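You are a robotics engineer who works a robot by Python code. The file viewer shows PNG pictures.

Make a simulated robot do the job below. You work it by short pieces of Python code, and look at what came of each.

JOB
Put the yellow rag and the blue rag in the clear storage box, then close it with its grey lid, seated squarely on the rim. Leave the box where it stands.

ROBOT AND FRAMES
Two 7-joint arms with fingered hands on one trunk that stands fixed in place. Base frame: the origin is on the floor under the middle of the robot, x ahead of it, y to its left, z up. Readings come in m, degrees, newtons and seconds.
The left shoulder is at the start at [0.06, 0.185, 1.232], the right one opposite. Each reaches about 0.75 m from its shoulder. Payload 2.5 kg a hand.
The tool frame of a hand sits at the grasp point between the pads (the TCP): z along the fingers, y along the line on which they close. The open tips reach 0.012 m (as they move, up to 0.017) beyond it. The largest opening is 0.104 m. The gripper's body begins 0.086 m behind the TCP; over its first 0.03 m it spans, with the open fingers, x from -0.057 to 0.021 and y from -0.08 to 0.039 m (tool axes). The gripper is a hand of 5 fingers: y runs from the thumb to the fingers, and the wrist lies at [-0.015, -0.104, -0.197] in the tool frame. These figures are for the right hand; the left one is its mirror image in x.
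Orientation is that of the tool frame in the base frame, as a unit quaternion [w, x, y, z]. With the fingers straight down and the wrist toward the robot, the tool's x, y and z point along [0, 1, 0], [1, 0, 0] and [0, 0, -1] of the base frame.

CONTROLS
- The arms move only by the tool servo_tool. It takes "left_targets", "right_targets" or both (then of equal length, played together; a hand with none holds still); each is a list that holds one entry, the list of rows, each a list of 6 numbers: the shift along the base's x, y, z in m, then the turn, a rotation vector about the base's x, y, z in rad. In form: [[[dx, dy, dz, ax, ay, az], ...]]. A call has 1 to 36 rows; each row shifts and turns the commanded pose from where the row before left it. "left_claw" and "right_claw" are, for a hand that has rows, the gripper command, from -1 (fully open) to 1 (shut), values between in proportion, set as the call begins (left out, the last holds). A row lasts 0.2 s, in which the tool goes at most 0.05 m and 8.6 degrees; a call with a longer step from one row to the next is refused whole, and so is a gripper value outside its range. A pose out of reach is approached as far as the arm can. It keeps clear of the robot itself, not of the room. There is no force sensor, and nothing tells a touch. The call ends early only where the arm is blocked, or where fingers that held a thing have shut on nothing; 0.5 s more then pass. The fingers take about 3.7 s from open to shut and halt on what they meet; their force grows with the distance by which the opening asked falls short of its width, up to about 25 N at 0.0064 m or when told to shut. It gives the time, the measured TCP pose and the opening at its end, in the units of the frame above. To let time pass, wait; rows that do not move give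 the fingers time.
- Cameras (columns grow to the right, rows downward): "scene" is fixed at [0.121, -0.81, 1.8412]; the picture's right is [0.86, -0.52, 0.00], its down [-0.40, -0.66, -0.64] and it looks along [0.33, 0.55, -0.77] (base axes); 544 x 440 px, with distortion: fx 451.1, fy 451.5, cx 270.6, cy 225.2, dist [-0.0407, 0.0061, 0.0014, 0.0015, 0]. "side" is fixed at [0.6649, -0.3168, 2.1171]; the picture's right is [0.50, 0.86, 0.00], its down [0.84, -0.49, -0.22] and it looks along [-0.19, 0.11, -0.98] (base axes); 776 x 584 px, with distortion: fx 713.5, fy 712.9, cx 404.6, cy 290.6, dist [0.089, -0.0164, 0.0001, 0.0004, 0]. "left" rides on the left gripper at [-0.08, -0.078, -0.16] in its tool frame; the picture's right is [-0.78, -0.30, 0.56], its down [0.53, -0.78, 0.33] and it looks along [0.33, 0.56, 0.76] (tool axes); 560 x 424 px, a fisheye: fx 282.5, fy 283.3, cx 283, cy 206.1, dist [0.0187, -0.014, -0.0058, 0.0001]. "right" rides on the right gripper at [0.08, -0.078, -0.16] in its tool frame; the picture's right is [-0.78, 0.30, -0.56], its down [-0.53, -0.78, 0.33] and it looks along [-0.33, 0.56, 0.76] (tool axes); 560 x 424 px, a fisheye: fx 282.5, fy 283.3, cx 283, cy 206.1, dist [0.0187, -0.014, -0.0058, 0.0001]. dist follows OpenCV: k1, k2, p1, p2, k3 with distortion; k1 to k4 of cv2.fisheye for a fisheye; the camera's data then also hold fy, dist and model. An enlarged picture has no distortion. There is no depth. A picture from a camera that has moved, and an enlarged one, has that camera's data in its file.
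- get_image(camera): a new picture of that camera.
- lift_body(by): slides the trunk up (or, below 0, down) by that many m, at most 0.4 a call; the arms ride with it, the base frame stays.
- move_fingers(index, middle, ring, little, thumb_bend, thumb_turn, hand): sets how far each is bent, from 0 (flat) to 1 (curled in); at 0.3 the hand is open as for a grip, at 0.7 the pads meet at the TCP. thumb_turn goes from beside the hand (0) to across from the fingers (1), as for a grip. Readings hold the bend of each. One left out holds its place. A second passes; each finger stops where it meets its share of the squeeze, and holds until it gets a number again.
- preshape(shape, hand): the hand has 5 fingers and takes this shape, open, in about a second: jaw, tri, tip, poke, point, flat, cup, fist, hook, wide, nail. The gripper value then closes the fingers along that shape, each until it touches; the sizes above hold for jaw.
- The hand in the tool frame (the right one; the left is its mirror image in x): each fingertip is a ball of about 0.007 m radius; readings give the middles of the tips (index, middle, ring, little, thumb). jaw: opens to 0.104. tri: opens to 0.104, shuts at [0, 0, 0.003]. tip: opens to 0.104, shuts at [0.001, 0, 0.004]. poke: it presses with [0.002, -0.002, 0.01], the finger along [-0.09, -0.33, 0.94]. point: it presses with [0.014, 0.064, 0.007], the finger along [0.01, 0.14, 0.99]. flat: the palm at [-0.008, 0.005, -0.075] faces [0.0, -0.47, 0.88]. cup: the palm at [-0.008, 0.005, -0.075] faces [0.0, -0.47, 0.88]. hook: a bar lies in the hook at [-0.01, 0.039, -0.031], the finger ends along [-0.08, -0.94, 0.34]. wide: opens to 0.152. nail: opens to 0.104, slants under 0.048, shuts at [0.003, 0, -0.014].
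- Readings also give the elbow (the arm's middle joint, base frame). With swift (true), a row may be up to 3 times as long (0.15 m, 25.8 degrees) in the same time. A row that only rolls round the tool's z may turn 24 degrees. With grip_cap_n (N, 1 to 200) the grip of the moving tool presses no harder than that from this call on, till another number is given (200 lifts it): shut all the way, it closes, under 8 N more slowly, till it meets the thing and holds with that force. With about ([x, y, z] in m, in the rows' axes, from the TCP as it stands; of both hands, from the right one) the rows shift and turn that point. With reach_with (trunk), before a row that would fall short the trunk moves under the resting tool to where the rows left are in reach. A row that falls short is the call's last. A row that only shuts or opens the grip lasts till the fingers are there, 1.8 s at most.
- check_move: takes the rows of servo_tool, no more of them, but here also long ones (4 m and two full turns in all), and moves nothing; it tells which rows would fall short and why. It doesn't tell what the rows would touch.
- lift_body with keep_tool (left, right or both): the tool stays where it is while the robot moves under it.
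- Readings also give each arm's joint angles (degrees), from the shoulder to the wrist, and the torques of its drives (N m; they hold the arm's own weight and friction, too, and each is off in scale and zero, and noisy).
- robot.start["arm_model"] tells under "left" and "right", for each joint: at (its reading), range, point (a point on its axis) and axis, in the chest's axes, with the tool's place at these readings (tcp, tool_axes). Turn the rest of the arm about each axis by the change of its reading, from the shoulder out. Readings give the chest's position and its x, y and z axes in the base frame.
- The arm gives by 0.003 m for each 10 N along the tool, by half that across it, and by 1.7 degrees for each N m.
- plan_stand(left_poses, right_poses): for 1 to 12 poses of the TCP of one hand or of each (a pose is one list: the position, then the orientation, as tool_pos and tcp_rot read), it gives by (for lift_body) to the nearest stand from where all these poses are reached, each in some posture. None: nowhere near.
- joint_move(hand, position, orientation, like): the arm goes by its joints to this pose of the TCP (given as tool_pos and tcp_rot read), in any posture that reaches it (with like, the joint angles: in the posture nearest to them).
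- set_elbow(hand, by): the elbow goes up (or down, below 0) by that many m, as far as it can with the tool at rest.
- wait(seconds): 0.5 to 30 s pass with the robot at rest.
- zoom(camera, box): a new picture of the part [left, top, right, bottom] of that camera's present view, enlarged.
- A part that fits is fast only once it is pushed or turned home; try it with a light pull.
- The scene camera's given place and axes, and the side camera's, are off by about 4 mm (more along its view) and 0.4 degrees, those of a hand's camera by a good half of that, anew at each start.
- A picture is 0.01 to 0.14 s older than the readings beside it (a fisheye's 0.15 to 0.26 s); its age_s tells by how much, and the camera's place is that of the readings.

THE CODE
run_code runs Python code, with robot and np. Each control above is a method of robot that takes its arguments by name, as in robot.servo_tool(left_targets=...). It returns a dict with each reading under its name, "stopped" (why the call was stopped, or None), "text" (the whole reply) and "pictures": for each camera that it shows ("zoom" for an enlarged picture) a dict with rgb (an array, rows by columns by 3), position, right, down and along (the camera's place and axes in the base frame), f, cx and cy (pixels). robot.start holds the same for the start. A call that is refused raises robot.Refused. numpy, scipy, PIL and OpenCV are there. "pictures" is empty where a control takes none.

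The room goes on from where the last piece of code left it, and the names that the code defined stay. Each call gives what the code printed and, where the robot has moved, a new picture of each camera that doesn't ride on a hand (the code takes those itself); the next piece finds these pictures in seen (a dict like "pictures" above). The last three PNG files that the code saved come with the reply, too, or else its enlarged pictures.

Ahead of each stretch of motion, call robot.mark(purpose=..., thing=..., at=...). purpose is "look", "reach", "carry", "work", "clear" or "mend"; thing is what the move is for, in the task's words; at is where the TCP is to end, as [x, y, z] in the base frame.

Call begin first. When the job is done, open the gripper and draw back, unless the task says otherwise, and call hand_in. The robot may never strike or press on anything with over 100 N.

Request:
begin()

```text
The code runs in /workdir/runs/start0.
clock: 0.0
left_tool_pos: [0.4744, 0.0052, 1.3182]
left_tcp_rot: [0.0, 0.707, 0.707, 0.0]
left_finger_gap: 0.1037
left_shape: jaw
left_bend: [0.3, 0.3, 0.3, 0.3, 0.3, 0.97]
left_fingertips: [[-0.0057, 0.0586, 0.0033], [0.0112, 0.0592, 0.0036], [0.028, 0.0593, 0.0], [0.043, 0.057, -0.0191], [0.0001, -0.0588, 0.0024]]
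left_joint angles: [119.7, 11.0, -68.3, 71.8, 76.3, -106.7, 57.5]
left_joint torques: [9.86, 1.04, 4.0, -1.48, -0.6, 0.43, 0.06]
left_elbow: [0.2905, 0.2168, 1.3717]
right_tool_pos: [0.2634, -0.3077, 1.399]
right_tcp_rot: [-0.001, 0.707, 0.707, 0.0]
right_finger_gap: 0.1036
right_shape: jaw
right_bend: [0.3, 0.3, 0.3, 0.3, 0.3, 0.97]
right_fingertips: [[0.0067, 0.0577, 0.0023], [-0.011, 0.0587, 0.0042], [-0.0273, 0.0591, 0.0001], [-0.0429, 0.0565, -0.0194], [0.0013, -0.0584, 0.0022]]
right_joint angles: [28.0, 135.2, 21.2, 89.3, 134.7, -96.5, 14.5]
right_joint torques: [1.09, 4.27, 2.16, -2.97, -0.18, 0.74, 0.0]
right_elbow: [-0.0152, -0.3705, 1.4147]
trunk travel left (down, up): [-0.787, 0.063]
chest position: [0.0027, -0.002, 1.2332]
chest axes: [[1.0, 0.0, -0.0025], [0.0, 1.0, 0.0015], [0.0025, -0.0015, 1.0]]
at 0 s; pictures: scene, side
```

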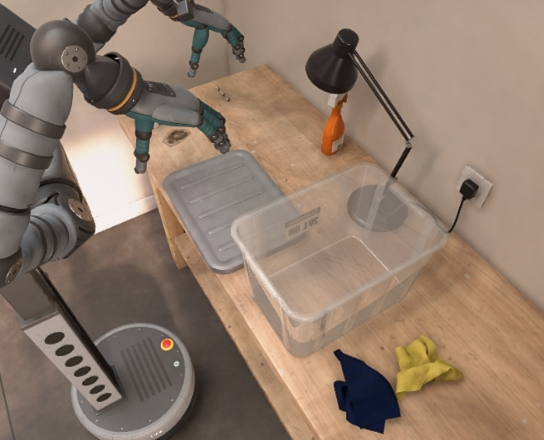

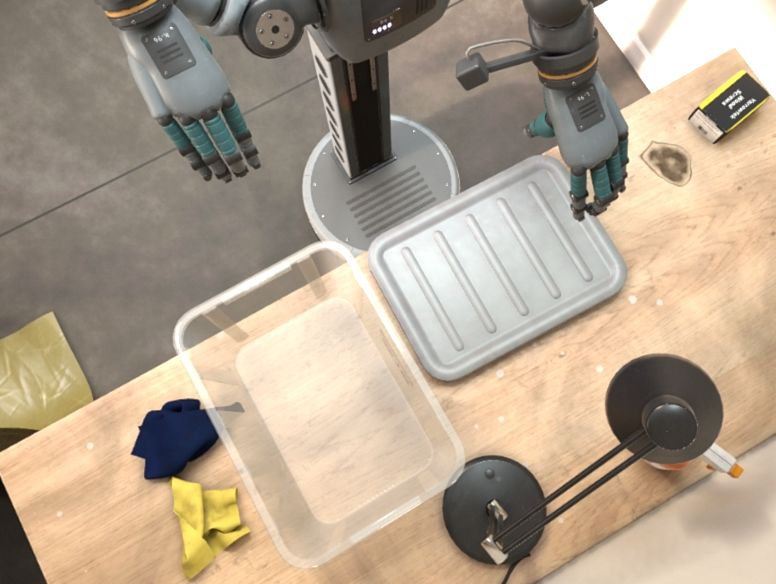

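```python
import cv2, json
from PIL import Image
print(robot.start.keys())
for k,v in robot.start['pictures'].items():
    print(k,{a:(b if a!='rgb' else b.shape) for a,b in v.items()})
print(robot.start['arm_model'])
z1=robot.zoom(camera='side',box=[350,130,650,400])
z2=robot.zoom(camera='scene',box=[140,130,320,290])
z3=robot.zoom(camera='scene',box=[215,150,465,370])
for z in (z1,z2,z3):
    print({a:(b if a!='rgb' else b.shape) for a,b in z['pictures']['zoom'].items()})
```

```text
dict_keys(['stopped', 'text', 'clock', 'left_tool_pos', 'left_tcp_rot', 'left_finger_gap', 'left_shape', 'left_bend', 'left_fingertips', 'left_joint angles', 'left_joint torques', 'left_elbow', 'right_tool_pos', 'right_tcp_rot', 'right_finger_gap', 'right_shape', 'right_bend', 'right_fingertips', 'right_joint angles', 'right_joint torques', 'right_elbow', 'trunk travel left (down, up)', 'chest position', 'chest axes', 'pictures', 'arm_model'])
scene {'position': array([ 0.121 , -0.81  ,  1.8412]), 'right': array([ 0.8557, -0.5175,  0.    ]), 'down': array([-0.3975, -0.6572, -0.6404]), 'along': array([ 0.3314,  0.548 , -0.7681]), 'f': 451.1, 'cx': 270.6, 'cy': 225.2, 'fy': 451.5, 'dist': array([-0.0407,  0.0061,  0.0014,  0.0015,  0.    ]), 'model': 'radial', 'age_s': 0.04, 'rgb': (440, 544, 3)}
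right {'position': array([ 0.1855, -0.2287,  1.5596]), 'right': array([ 0.2958, -0.7771,  0.5556]), 'down': array([-0.7765, -0.5344, -0.334 ]), 'along': array([ 0.5564, -0.3326, -0.7614]), 'f': 282.5, 'cx': 283.0, 'cy': 206.1, 'fy': 283.3, 'dist': array([ 0.0187, -0.014 , -0.0058,  0.0001]), 'model': 'fisheye', 'age_s': 0.218, 'rgb': (424, 560, 3)}
left {'position': array([ 0.3982, -0.0764,  1.4794]), 'right': array([-0.2961, -0.7765, -0.5562]), 'down': array([-0.7774,  0.5343, -0.332 ]), 'along': array([ 0.5549,  0.3341, -0.7619]), 'f': 282.5, 'cx': 283.0, 'cy': 206.1, 'fy': 283.3, 'dist': array([ 0.0187, -0.014 , -0.0058,  0.0001]), 'model': 'fisheye', 'age_s': 0.172, 'rgb': (424, 560, 3)}
side {'position': array([ 0.6649, -0.3168,  2.1171]), 'right': array([0.5029, 0.8643, 0.    ]), 'down': array([ 0.843 , -0.4905, -0.221 ]), 'along': array([-0.191 ,  0.1111, -0.9753]), 'f': 713.5, 'cx': 404.6, 'cy': 290.6, 'fy': 712.9, 'dist': array([ 0.089 , -0.0164,  0.0001,  0.0004,  0.    ]), 'model': 'radial', 'age_s': 0.031, 'rgb': (584, 776, 3)}
{'left': {'at': [119.73, 10.97, -68.27, 71.78, 76.32, -106.73, 57.54], 'range': [[-66.0, 170.0], [-23.0, 147.0], [-147.0, 147.0], [2.0, 144.0], [-164.0, 164.0], [-115.0, 115.0], [-172.0, 172.0]], 'point': [[0.0569, 0.1266, -0.0001], [0.0569, 0.1868, -0.0002], [0.1258, 0.2023, 0.0394], [0.2861, 0.2202, 0.14], [0.3218, 0.1637, 0.191], [0.3628, 0.024, 0.2851], [0.3961, 0.0239, 0.2413]], 'axis': [[0.0, -1.0, 0.0015], [-0.4981, 0.0013, 0.8671], [-0.8513, -0.191, -0.4887], [0.5238, -0.3645, -0.7699], [-0.2367, 0.8059, -0.5426], [-0.6712, -0.5394, -0.5084], [-0.6046, 0.0016, 0.7965]], 'slides': [False, False, False, False, False, False, False], 'tcp': [0.468, 0.0085, 0.0882], 'tool_axes': [[-0.0017, 1.0, -0.0032], [1.0, 0.0017, 0.0035], [0.0035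, -0.0032, -1.0]]}, 'right': {'at': [28.01, 135.16, 21.25, 89.3, 134.75, -96.52, 14.48], 'range': [[-66.0, 170.0], [-23.0, 147.0], [-147.0, 147.0], [2.0, 144.0], [-164.0, 164.0], [-115.0, 115.0], [-172.0, 172.0]], 'point': [[0.0569, -0.123, 0.0003], [0.0569, -0.1832, 0.0004], [0.0298, -0.2402, 0.0511], [-0.0195, -0.3682, 0.1828], [0.0306, -0.362, 0.25], [0.1514, -0.3187, 0.3666], [0.1847, -0.3188, 0.3228]], 'axis': [[0.0, -1.0, 0.0015], [-0.8817, -0.0007, -0.4718], [-0.3346, -0.7042, 0.6262], [-0.6296, 0.6615, 0.4074], [0.697, 0.2493, 0.6723], [0.1995, -0.968, 0.1521], [0.6052, -0.0004, -0.7961]], 'slides': [False, False, False, False, False, False, False], 'tcp': [0.2567, -0.3039, 0.1697], 'tool_axes': [[-0.0004, 1.0, -0.0008], [1.0, 0.0004, 0.0042], [0.0042, -0.0008, -1.0]]}}
{'position': array([ 0.6649, -0.3168,  2.1171]), 'right': array([0.5029, 0.8643, 0.    ]), 'down': array([ 0.843 , -0.4905, -0.221 ]), 'along': array([-0.191 ,  0.1111, -0.9753]), 'f': 1547.2, 'cx': 183.7, 'cy': 346.8, 'age_s': 0.031, 'rgb': (584, 776, 3)}
{'position': array([ 0.121 , -0.81  ,  1.8412]), 'right': array([ 0.8557, -0.5175,  0.    ]), 'down': array([-0.3975, -0.6572, -0.6404]), 'along': array([ 0.3314,  0.548 , -0.7681]), 'f': 1238.6, 'cx': 384.5, 'cy': 263.0, 'age_s': 0.04, 'rgb': (442, 544, 3)}
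{'position': array([ 0.121 , -0.81  ,  1.8412]), 'right': array([ 0.8557, -0.5175,  0.    ]), 'down': array([-0.3975, -0.6572, -0.6404]), 'along': array([ 0.3314,  0.548 , -0.7681]), 'f': 898.5, 'cx': 132.4, 'cy': 151.0, 'age_s': 0.04, 'rgb': (442, 544, 3)}
at 0 s; pictures: 002_zoom.png, 003_zoom.png, 004_zoom.png
```

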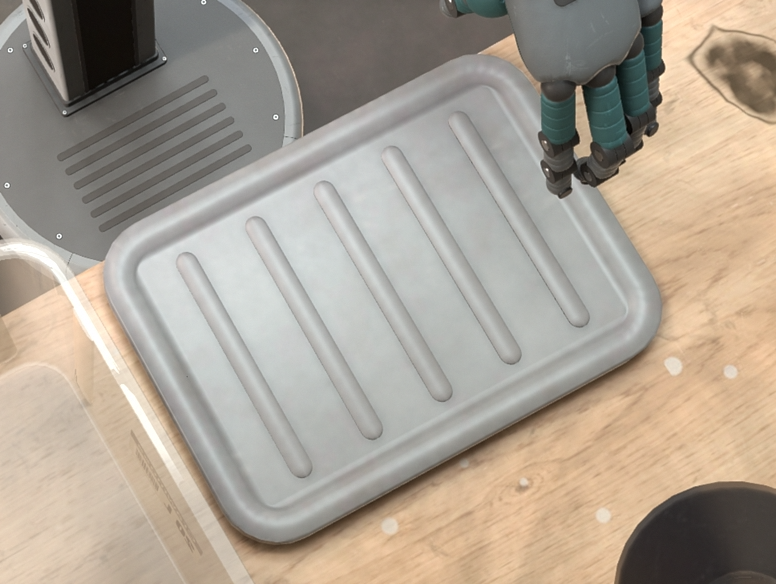

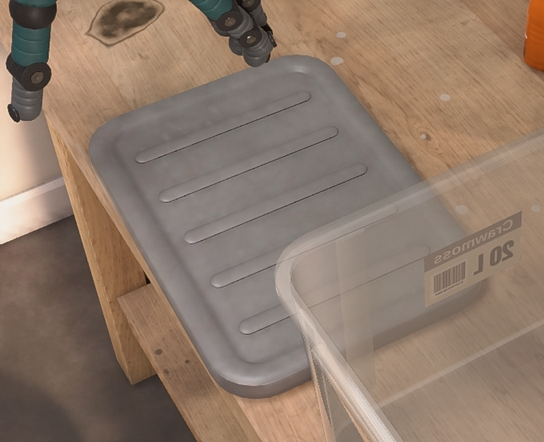

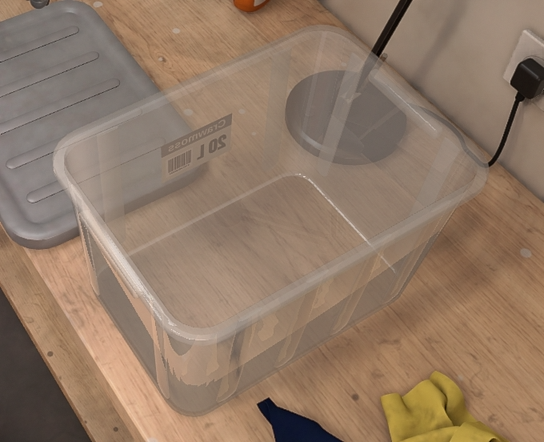

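```python
from scipy.spatial.transform import Rotation as Rot
def ray(p,u,v):
    fy=p.get('fy',p['f'])
    K=np.array([[p['f'],0,p['cx']],[0,fy,p['cy']],[0,0,1.]])
    pt=np.array([[[u,v]]],float)
    if p.get('model')=='fisheye':
        n=cv2.fisheye.undistortPoints(pt,K,np.array(p['dist'],float))[0,0]
    elif p.get('model')=='radial':
        n=cv2.undistortPoints(pt,K,np.array(p['dist'],float))[0,0]
    else:
        n=np.array([(u-p['cx'])/p['f'],(v-p['cy'])/fy])
    d=n[0]*np.array(p['right'])+n[1]*np.array(p['down'])+np.array(p['along'])
    return np.array(p['position'],float),d/np.linalg.norm(d)
def onz(p,u,v,z):
    o,d=ray(p,u,v); return o+d*(z-o[2])/d[2]
def tri(*obs):
    A=np.zeros((3,3));b=np.zeros(3);R=[]
    for p,u,v in obs:
        o,d=ray(p,u,v);M=np.eye(3)-np.outer(d,d);A+=M;b+=M@o;R.append((o,M))
    X=np.linalg.solve(A,b)
    return X,[round(float(np.linalg.norm(M@(X-o))),4) for o,M in R]
def proj(p,X):
    X=np.atleast_2d(np.array(X,float))-np.array(p['position'])
    c=np.stack([X@p['right'],X@p['down'],X@p['along']],1)
    fy=p.get('fy',p['f'])
    K=np.array([[p['f'],0,p['cx']],[0,fy,p['cy']],[0,0,1.]])
    if p.get('model')=='fisheye':
        r=np.hypot(c[:,0],c[:,1]); th=np.arctan2(r,c[:,2]); k=p['dist']
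        td=th*(1+k[0]*th**2+k[1]*th**4+k[2]*th**6+k[3]*th**8)
        return np.stack([p['cx']+p['f']*td*c[:,0]/r,p['cy']+fy*td*c[:,1]/r],1)
    if p.get('model')=='radial':
        return cv2.projectPoints(c,np.zeros(3),np.zeros(3),K,np.array(p['dist'],float))[0][:,0]
    return np.stack([p['cx']+p['f']*c[:,0]/c[:,2],p['cy']+fy*c[:,1]/c[:,2]],1)
def save(p,name,s=1):
    im=p['rgb'] if isinstance(p,dict) else p
    if s!=1: im=cv2.resize(im,None,fx=s,fy=s,interpolation=cv2.INTER_CUBIC)
    Image.fromarray(im).save(name)
np.set_printoptions(precision=4,suppress=True,linewidth=160)
P0=robot.start['pictures']
Z1,Z2,Z3=[z['pictures']['zoom'] for z in (z1,z2,z3)]
save(P0['left'],'l.png',2);save(P0['right'],'r.png',2)
# rib ends
print(tri((Z1,457,118),(Z2,140,157)))
print(tri((Z1,580,320),(Z2,307,95)))
print(tri((Z1,391,153),(Z2,164,196)))
print(tri((Z1,512,356),(Z2,334,130)))
print(tri((Z1,323,188),(Z2,189,238)))
print(tri((Z1,443,394),(Z2,363,168)))
print(tri((Z1,186,260),(Z2,244,327)))
print('spots')
print(tri((Z1,673,366),(Z2,337,61)))
print(tri((Z1,730,372),(Z2,341,35)))
print(tri((Z1,603,515),(Z2,445,98)))
print(tri((Z1,524,483),(Z2,424,136)))
```

```text
(array([0.3761, 0.1121, 0.9116]), [0.0016, 0.0016])
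(array([0.5715, 0.1039, 0.9134]), [0.0023, 0.0023])
(array([0.3744, 0.0491, 0.9104]), [0.0018, 0.0018])
(array([0.5692, 0.0405, 0.914 ]), [0.0026, 0.0026])
(array([ 0.372 , -0.0148,  0.9092]), [0.0019, 0.0019])
(array([ 0.5675, -0.0232,  0.9126]), [0.0027, 0.0027])
(array([ 0.3684, -0.1426,  0.9097]), [0.0018, 0.0018])
spots
(array([0.6391, 0.1554, 0.8934]), [0.0015, 0.0015])
(array([0.6661, 0.1926, 0.8936]), [0.0012, 0.0012])
(array([0.7116, 0.0394, 0.8929]), [0.0021, 0.0021])
(array([ 0.6586, -0.0009,  0.8939]), [0.0018, 0.0018])
at 0 s; pictures: l.png, r.png
```

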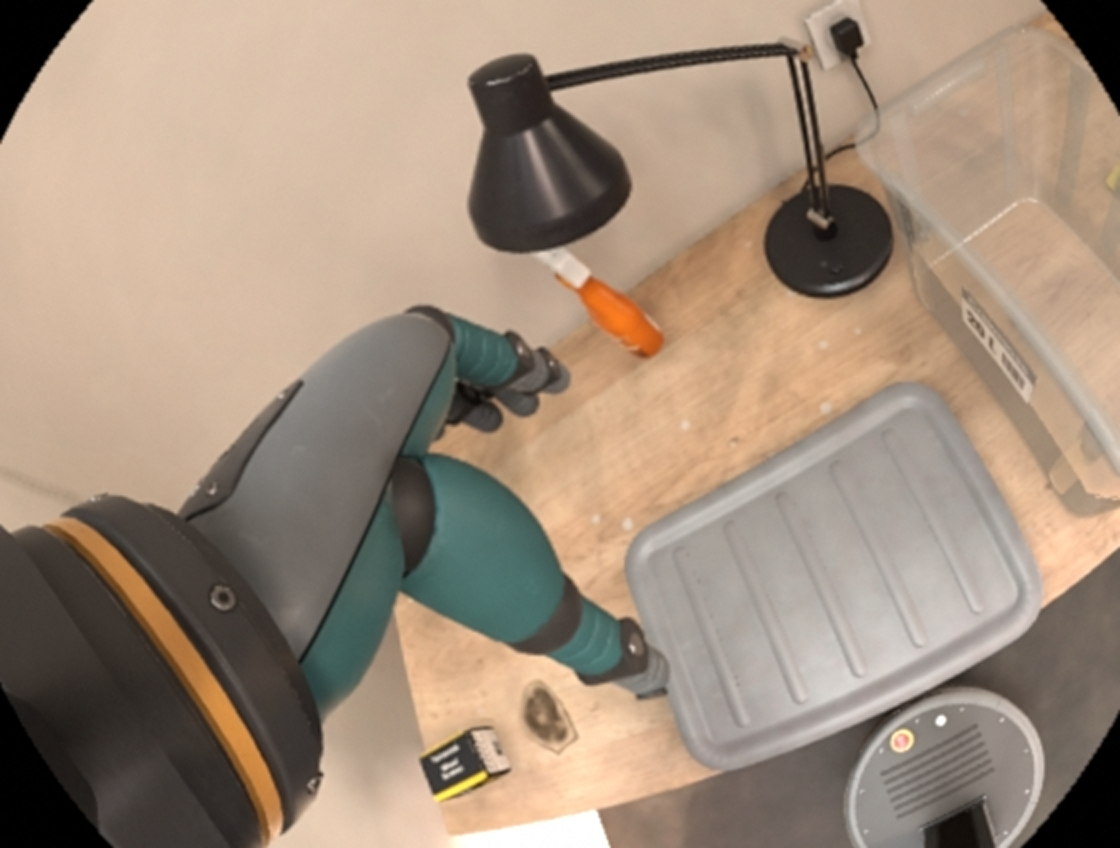

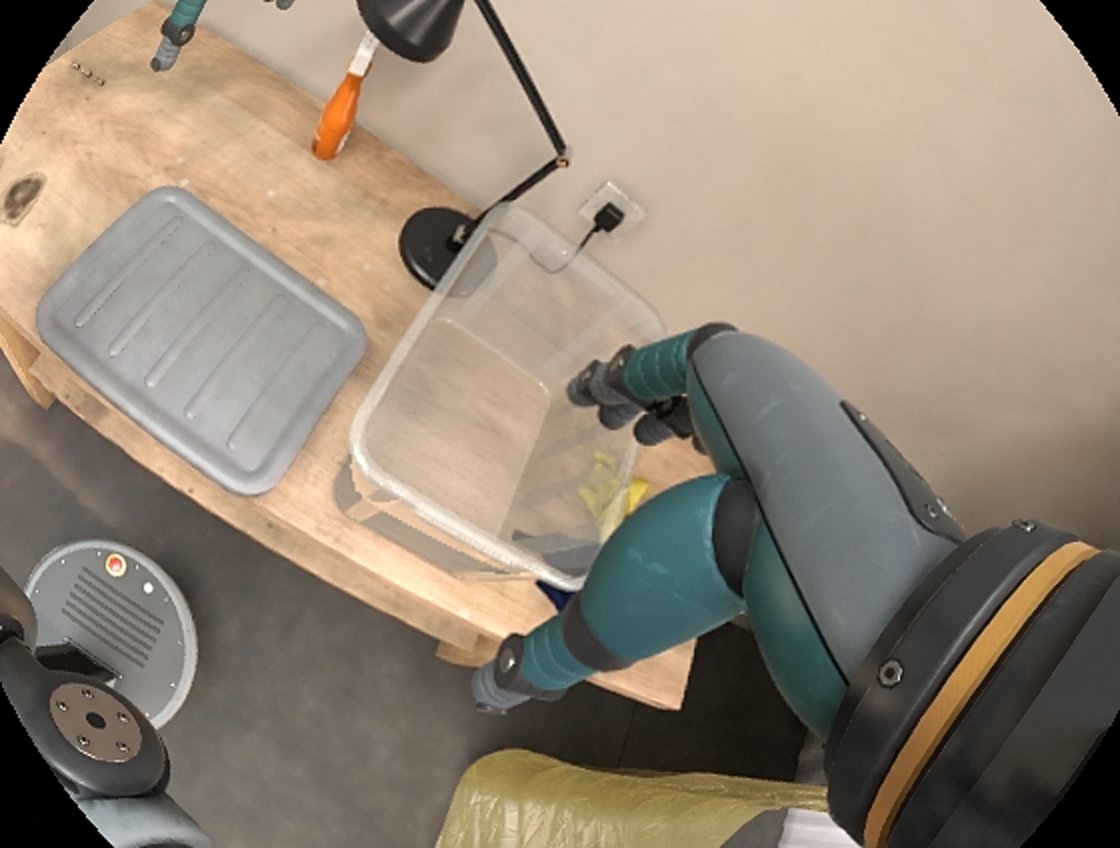

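```python
def zm(cam,box,name=None,s=1):
    p=robot.zoom(camera=cam,box=box)['pictures']['zoom']
    if name: save(p,name,s)
    return p
A1=zm('scene',[180,215,270,288],'a.png',2)
A2=zm('right',[10,85,200,260],'b.png',2)
A3=zm('left',[300,180,540,400],'c.png',2)
```

```text
at 0 s; pictures: a.png, b.png, c.png
```

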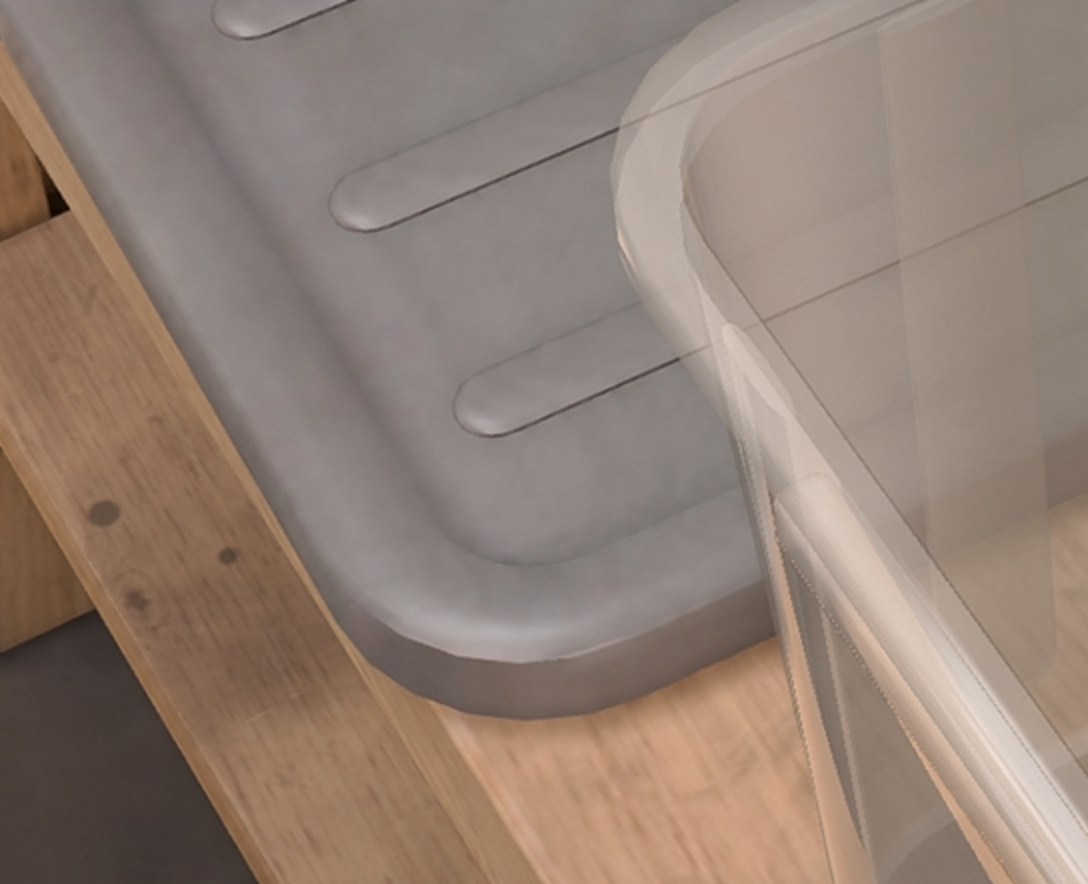

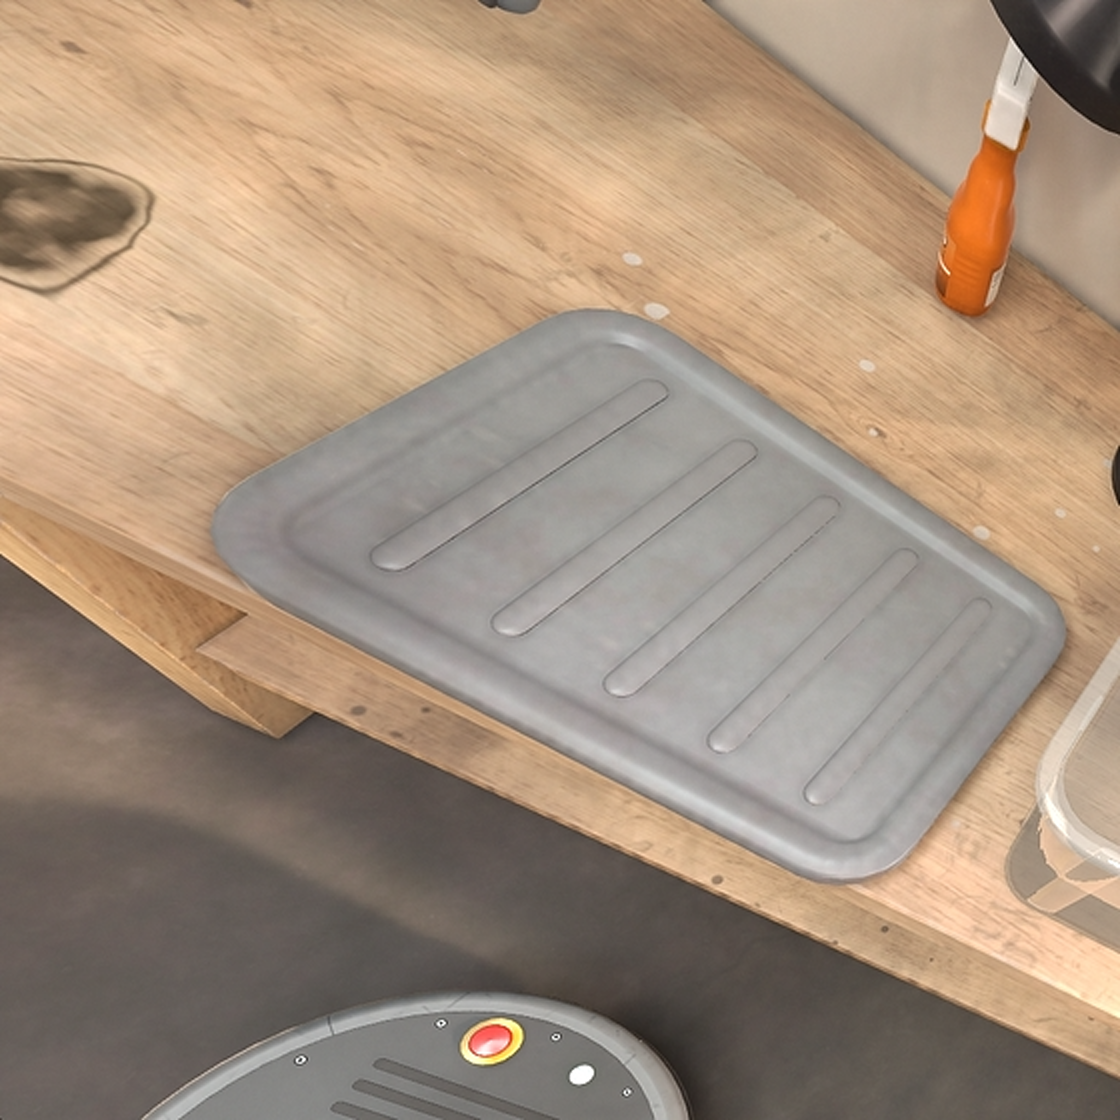

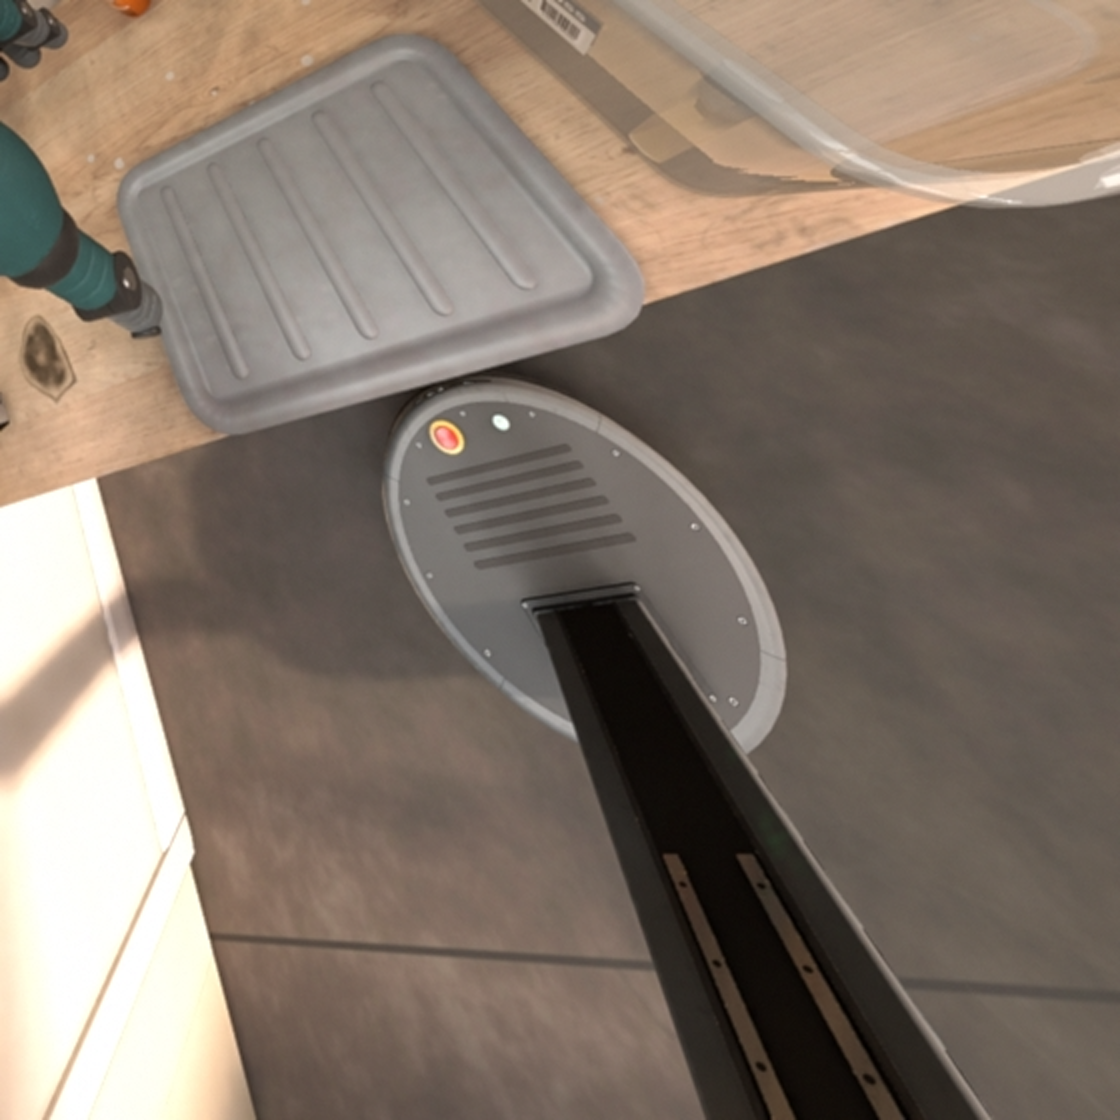

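```python
def ortho(p,z,x0,x1,y0,y1,res=0.0005,grid=0.05,name=None):
    # image: up = +x, left = +y
    xs=np.arange(x1,x0,-res); ys=np.arange(y1,y0,-res)
    X,Y=np.meshgrid(xs,ys,indexing='ij')
    uv=proj(p,np.stack([X.ravel(),Y.ravel(),np.full(X.size,z)],1)).reshape(X.shape+(2,)).astype(np.float32)
    im=cv2.remap(p['rgb'],uv[...,0],uv[...,1],cv2.INTER_CUBIC)
    if grid:
        ov=im.copy()
        for x in np.arange(np.ceil(x0/grid)*grid,x1,grid):
            r=int(round((x1-x)/res)); cv2.line(ov,(0,r),(im.shape[1],r),(0,0,255),1); cv2.putText(im,'%.2f'%x,(2,r-2),0,0.45,(255,0,0),1);cv2.putText(ov,'%.2f'%x,(2,r-2),0,0.45,(255,0,0),1)
        for y in np.arange(np.ceil(y0/grid)*grid,y1,grid):
            c=int(round((y1-y)/res)); cv2.line(ov,(c,0),(c,im.shape[0]),(0,0,255),1); cv2.putText(im,'%.2f'%y,(c+2,12),0,0.45,(255,0,0),1);cv2.putText(ov,'%.2f'%y,(c+2,12),0,0.45,(255,0,0),1)
        im=cv2.addWeighted(im,0.65,ov,0.35,0)
    if name: save(im,name)
    return im
S1=zm('side',[330,120,660,400])
S2=zm('side',[150,225,490,584])
S3=zm('side',[110,380,290,584])
ortho(S1,0.91,0.28,0.68,-0.28,0.24,name='a.png');
print(tri((P0['side'],178,340),(P0['scene'],298,319)))
print(tri((P0['side'],335,246),(P0['scene'],236,229)))
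print(tri((P0['side'],461,468),(P0['scene'],367,166)))
save(S2,'b.png',1.5); ortho(S3,0.905,0.3,0.75,-0.85,-0.45,name='c.png');
```

```text
(array([ 0.3665, -0.5092,  1.1174]), [0.0059, 0.0059])
(array([ 0.364 , -0.2601,  1.1161]), [0.0048, 0.0048])
(array([ 0.7189, -0.2599,  1.1211]), [0.0016, 0.0016])
at 0 s; pictures: a.png, b.png, c.png
```

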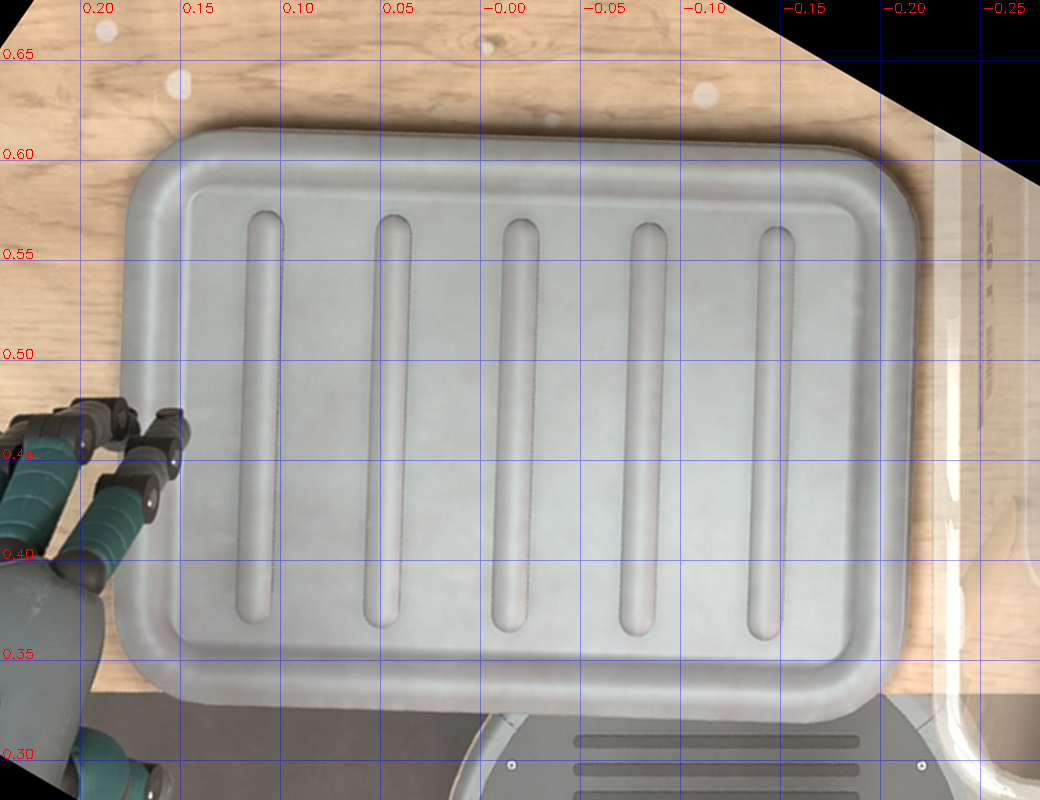

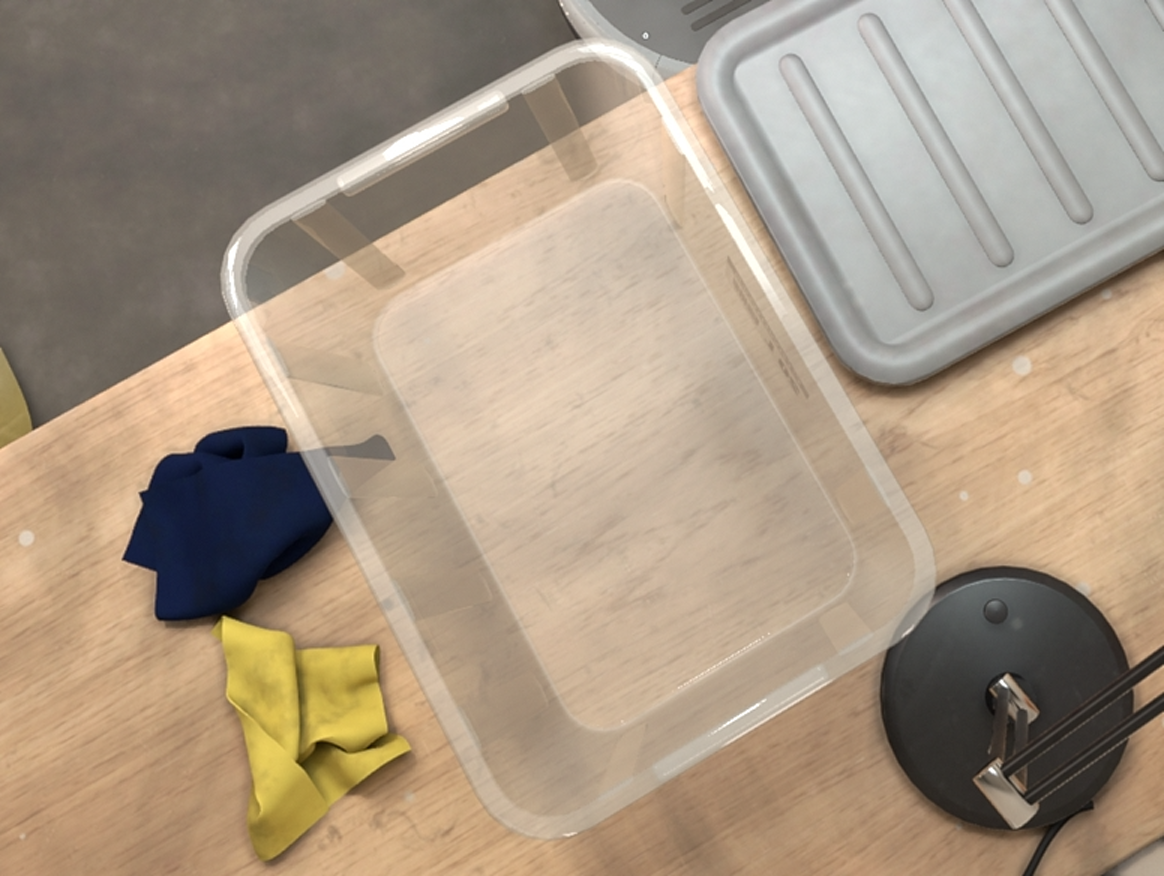

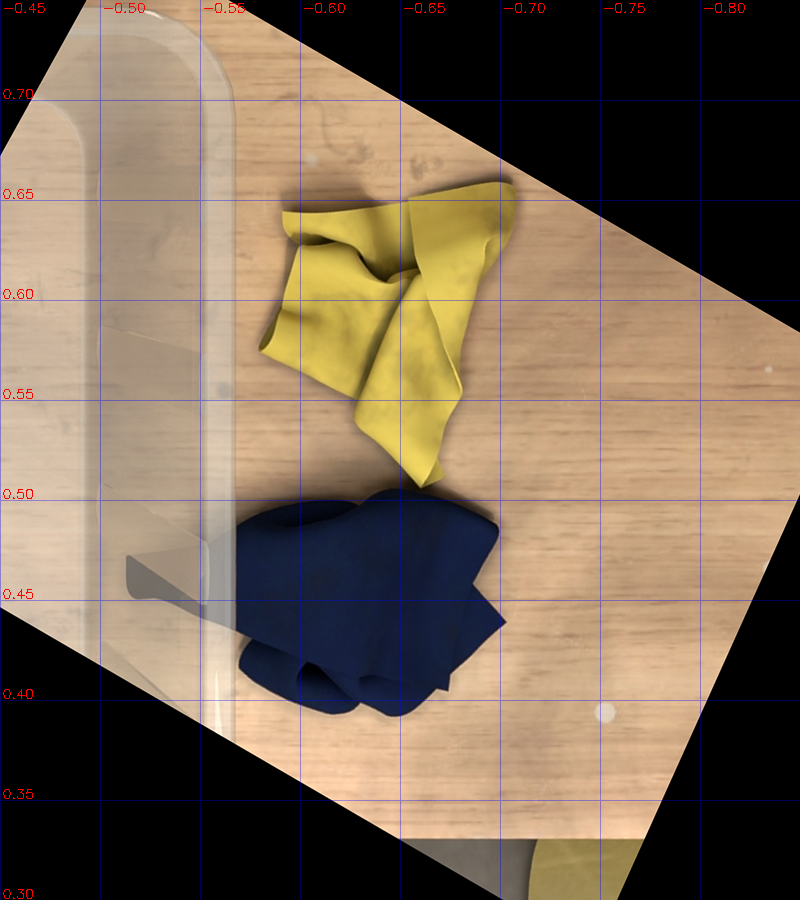

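```python
H1=zm('scene',[110,60,250,185],'a.png',2)
H2=zm('side',[110,0,290,200],'b.png',1.4)
R1=zm('scene',[320,320,470,440],'c.png',2)
```

```text
at 0 s; pictures: a.png, b.png, c.png
```

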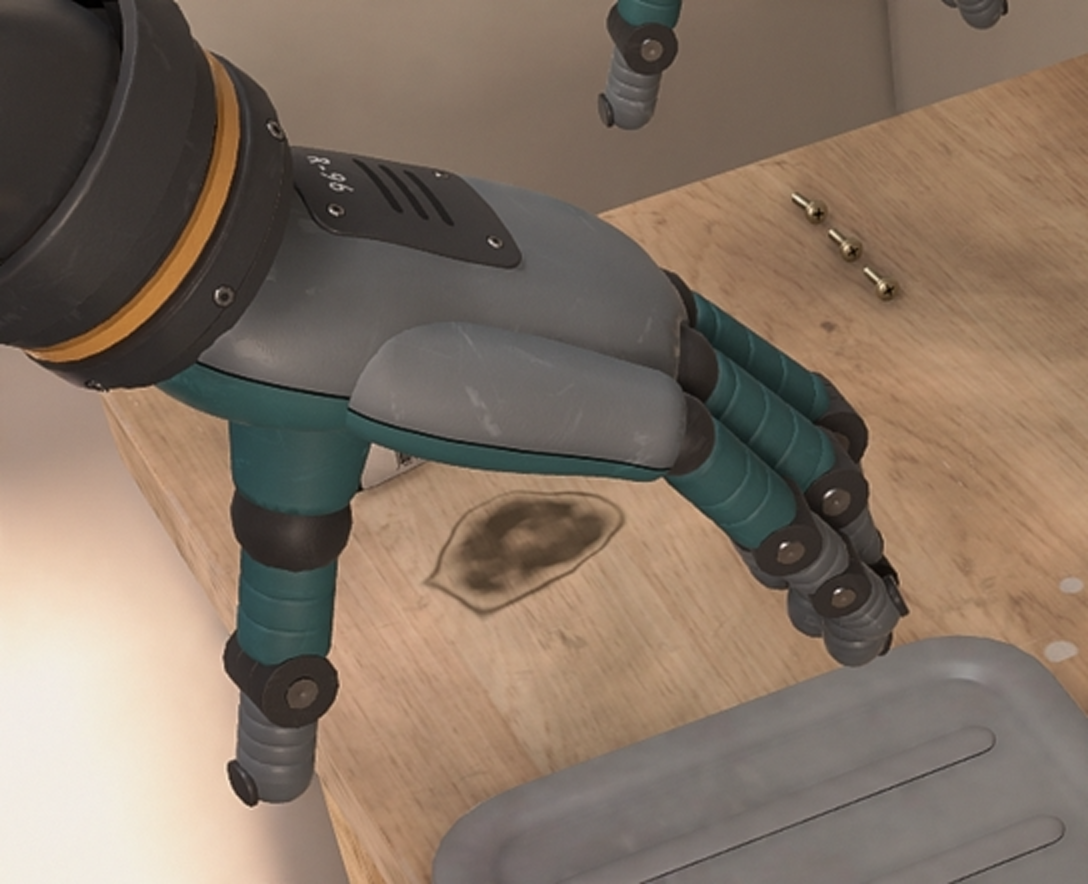

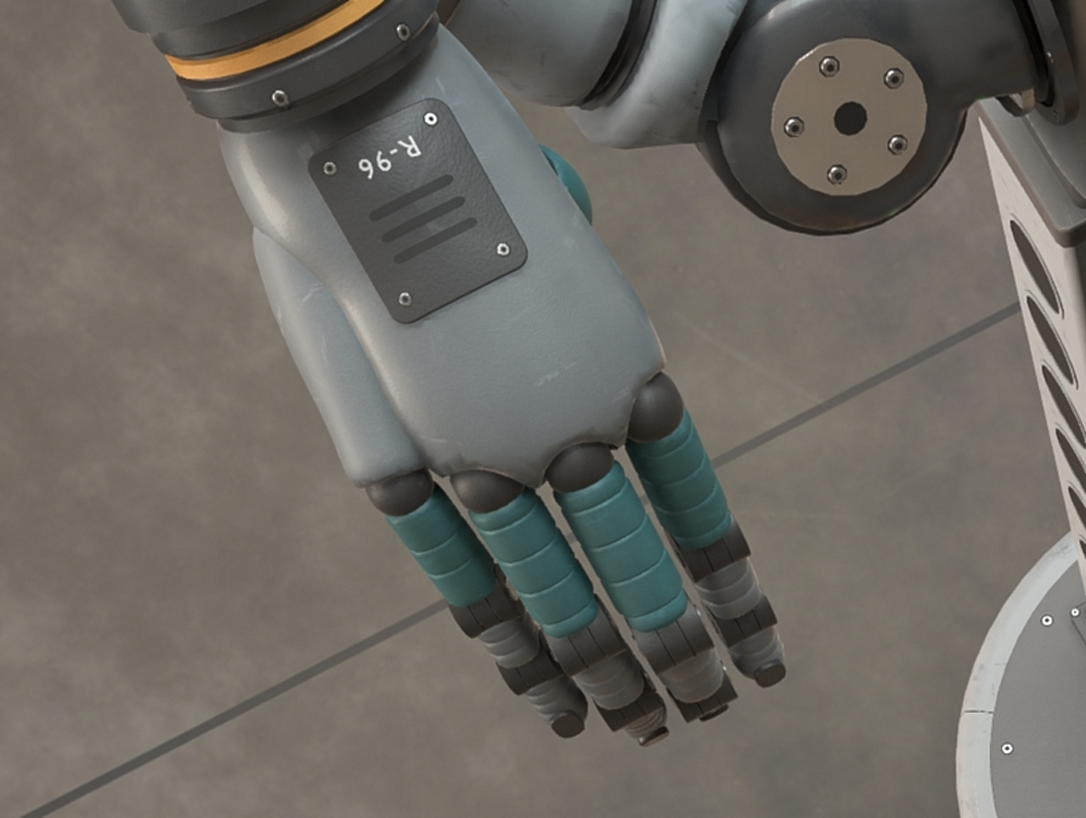

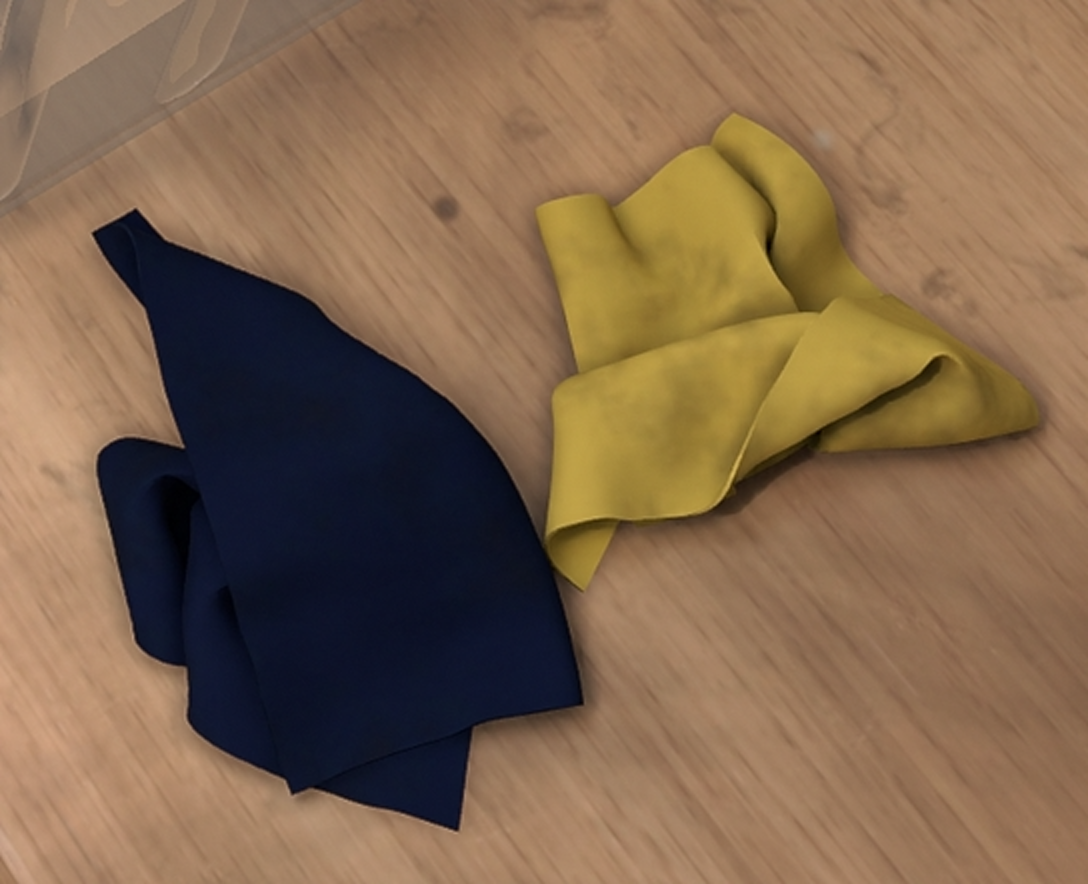

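```python
def zoom_at(cam,base,X,half=45):
    u,v=proj(base,X)[0]; h,w=base['rgb'].shape[:2]
    if not(3<u<w-3 and 3<v<h-3): return None
    l=int(np.clip(u-half,0,w-2*half)); t=int(np.clip(v-half*0.78,0,h-2*half*0.78))
    return zm(cam,[l,t,l+2*half,int(t+2*half*0.78)])
spots=[onz(Z1,673,366,.893),onz(Z1,730,372,.893),onz(Z1,603,515,.893),onz(Z1,390,526,.893),onz(S2,27/1.5,538/1.5,.893),onz(S2,1024/1.5,478/1.5,.893),onz(S2,336/1.5,271/1.5,.893),onz(Z1,690,60,.893),onz(S2,390/1.5,604/1.5,.893),onz(S2,410/1.5,798/1.5,.893)]
cams=['side','scene','left','right']
ZS={};rows=[]
for c in cams:
    row=[]
    for i,X in enumerate(spots):
        p=zoom_at(c,P0[c],X,half=40 if c in('side','scene') else 25); ZS[c,i]=p
        im=np.zeros((120,120,3),np.uint8)
        if p is not None:
            im=ortho(p,.893,X[0]-.03,X[0]+.03,X[1]-.03,X[1]+.03,grid=0)[:120,:120]
        row.append(im)
    rows.append(np.hstack(row))
save(np.vstack(rows),'a.png',1.3)
print(np.array(spots))
```

```text
[[ 0.638   0.1567  0.893 ]
 [ 0.6653  0.1938  0.893 ]
 [ 0.7101  0.0409  0.893 ]
 [ 0.6327 -0.1095  0.893 ]
 [ 0.392  -0.7561  0.893 ]
 [ 0.6988 -0.149   0.893 ]
 [ 0.3338 -0.4912  0.893 ]
 [ 0.4255  0.3184  0.893 ]
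 [ 0.5549 -0.5628  0.893 ]
 [ 0.6718 -0.6085  0.893 ]]
at 0 s; pictures: a.png
```

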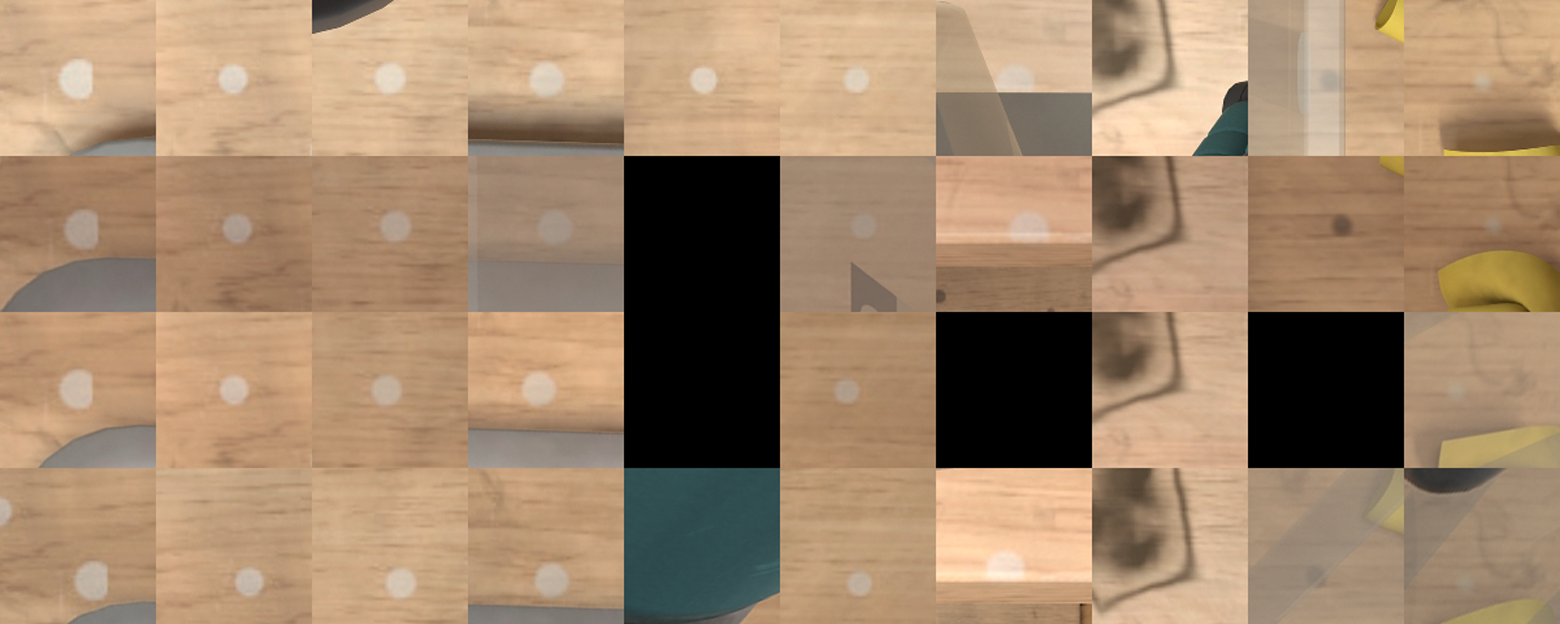

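```python
picks={'side':{0:(78,79),1:(233,79),2:(390,78),3:(546,79),4:(704,80),5:(856,80),6:(1015,80),7:(1170,82),8:(1328,79),9:(1482,81)},
'scene':{0:(83,229),1:(237,228),2:(395,227),3:(555,227),5:(863,226),6:(1029,229),7:(1179,234),8:(1341,225),9:(1494,224)},
'left':{0:(78,389),1:(234,390),2:(386,390),3:(538,388),5:(847,392),7:(1178,387),9:(1455,391)},
'right':{0:(93,581),1:(249,582),2:(400,583),3:(552,580),5:(859,584),6:(1005,567),7:(1191,575),8:(1315,575),9:(1467,583)}}
OBS=[]  # (cam, pic-frame (pos,Rcam), unit dir in cam, point id)
def camR(p):
    M=np.stack([p['right'],p['down'],p['along']],1); u,_,vt=np.linalg.svd(M); return u@vt
def addobs_dir(c,base,d,pid,sig=0.0008):
    OBS.append((c,np.array(base['position']),camR(base),camR(base).T@(d/np.linalg.norm(d)),pid,sig))
for r,c in enumerate(cams):
    for i,(u,v) in picks[c].items():
        X=spots[i]+np.array([.03-((v+.5)/1.3-.5-120*r)*.0005,.03-((u+.5)/1.3-.5-120*i)*.0005,0])
        addobs_dir(c,P0[c],X-P0[c]['position'],'t%d'%i)
def q2R(q): return Rot.from_quat([q[1],q[2],q[3],q[0]]).as_matrix()
def R2q(R):
    q=Rot.from_matrix(R).as_quat(); return [float(q[3]),float(q[0]),float(q[1]),float(q[2])]
def tips(s,h): return np.array(s[h+'_tool_pos'])+np.array(s[h+'_fingertips'])@q2R(s[h+'_tcp_rot']).T
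st=robot.start
def patch(p,X,half=0.02,n=200):
    # view patch perpendicular to the ray, centred on X
    d=X-p['position']; d/=np.linalg.norm(d); r=np.cross(p['down'],d); r/=np.linalg.norm(r); dn=np.cross(d,r)
    a=(np.arange(n)-n/2)*2*half/n
    G=X+a[None,:,None]*r+a[:,None,None]*dn
    uv=proj(p,G.reshape(-1,3)).reshape(n,n,2).astype(np.float32)
    return cv2.remap(p['rgb'],uv[...,0],uv[...,1],cv2.INTER_CUBIC),G
es=tri((A2,490/2,1041/2),(A3,447/2,437/2),(P0['scene'],167,344))[0]
wl=tri((A2,581/2,1074/2),(A3,501/2,422/2),(P0['scene'],177,364))[0]
print(es,wl)
items=[('scene',tips(st,'right')[4]),('scene',tips(st,'left')[4]),('side',tips(st,'left')[4]),('side',tips(st,'right')[0]),('right',tips(st,'left')[4]),('right',tips(st,'right')[4]),
('right',tips(st,'right')[0]),('left',tips(st,'left')[4]),('left',tips(st,'left')[0]),('scene',wl),('left',wl),('right',wl)]
ims=[];GS=[]
for c,X in items:
    p=zoom_at(c,P0[c],X,half=40)
    im,G=patch(p,X);GS.append(G)
    cv2.circle(im,(100,100),35,(255,0,0),1);cv2.circle(im,(100,100),1,(255,0,0),1);ims.append(im)
save(np.vstack([np.hstack(ims[:6]),np.hstack(ims[6:])]),'a.png',1)
```

```text
[0.1648 0.0409 0.2247] [ 0.1649 -0.0484  0.217 ]
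at 0 s; pictures: a.png
```

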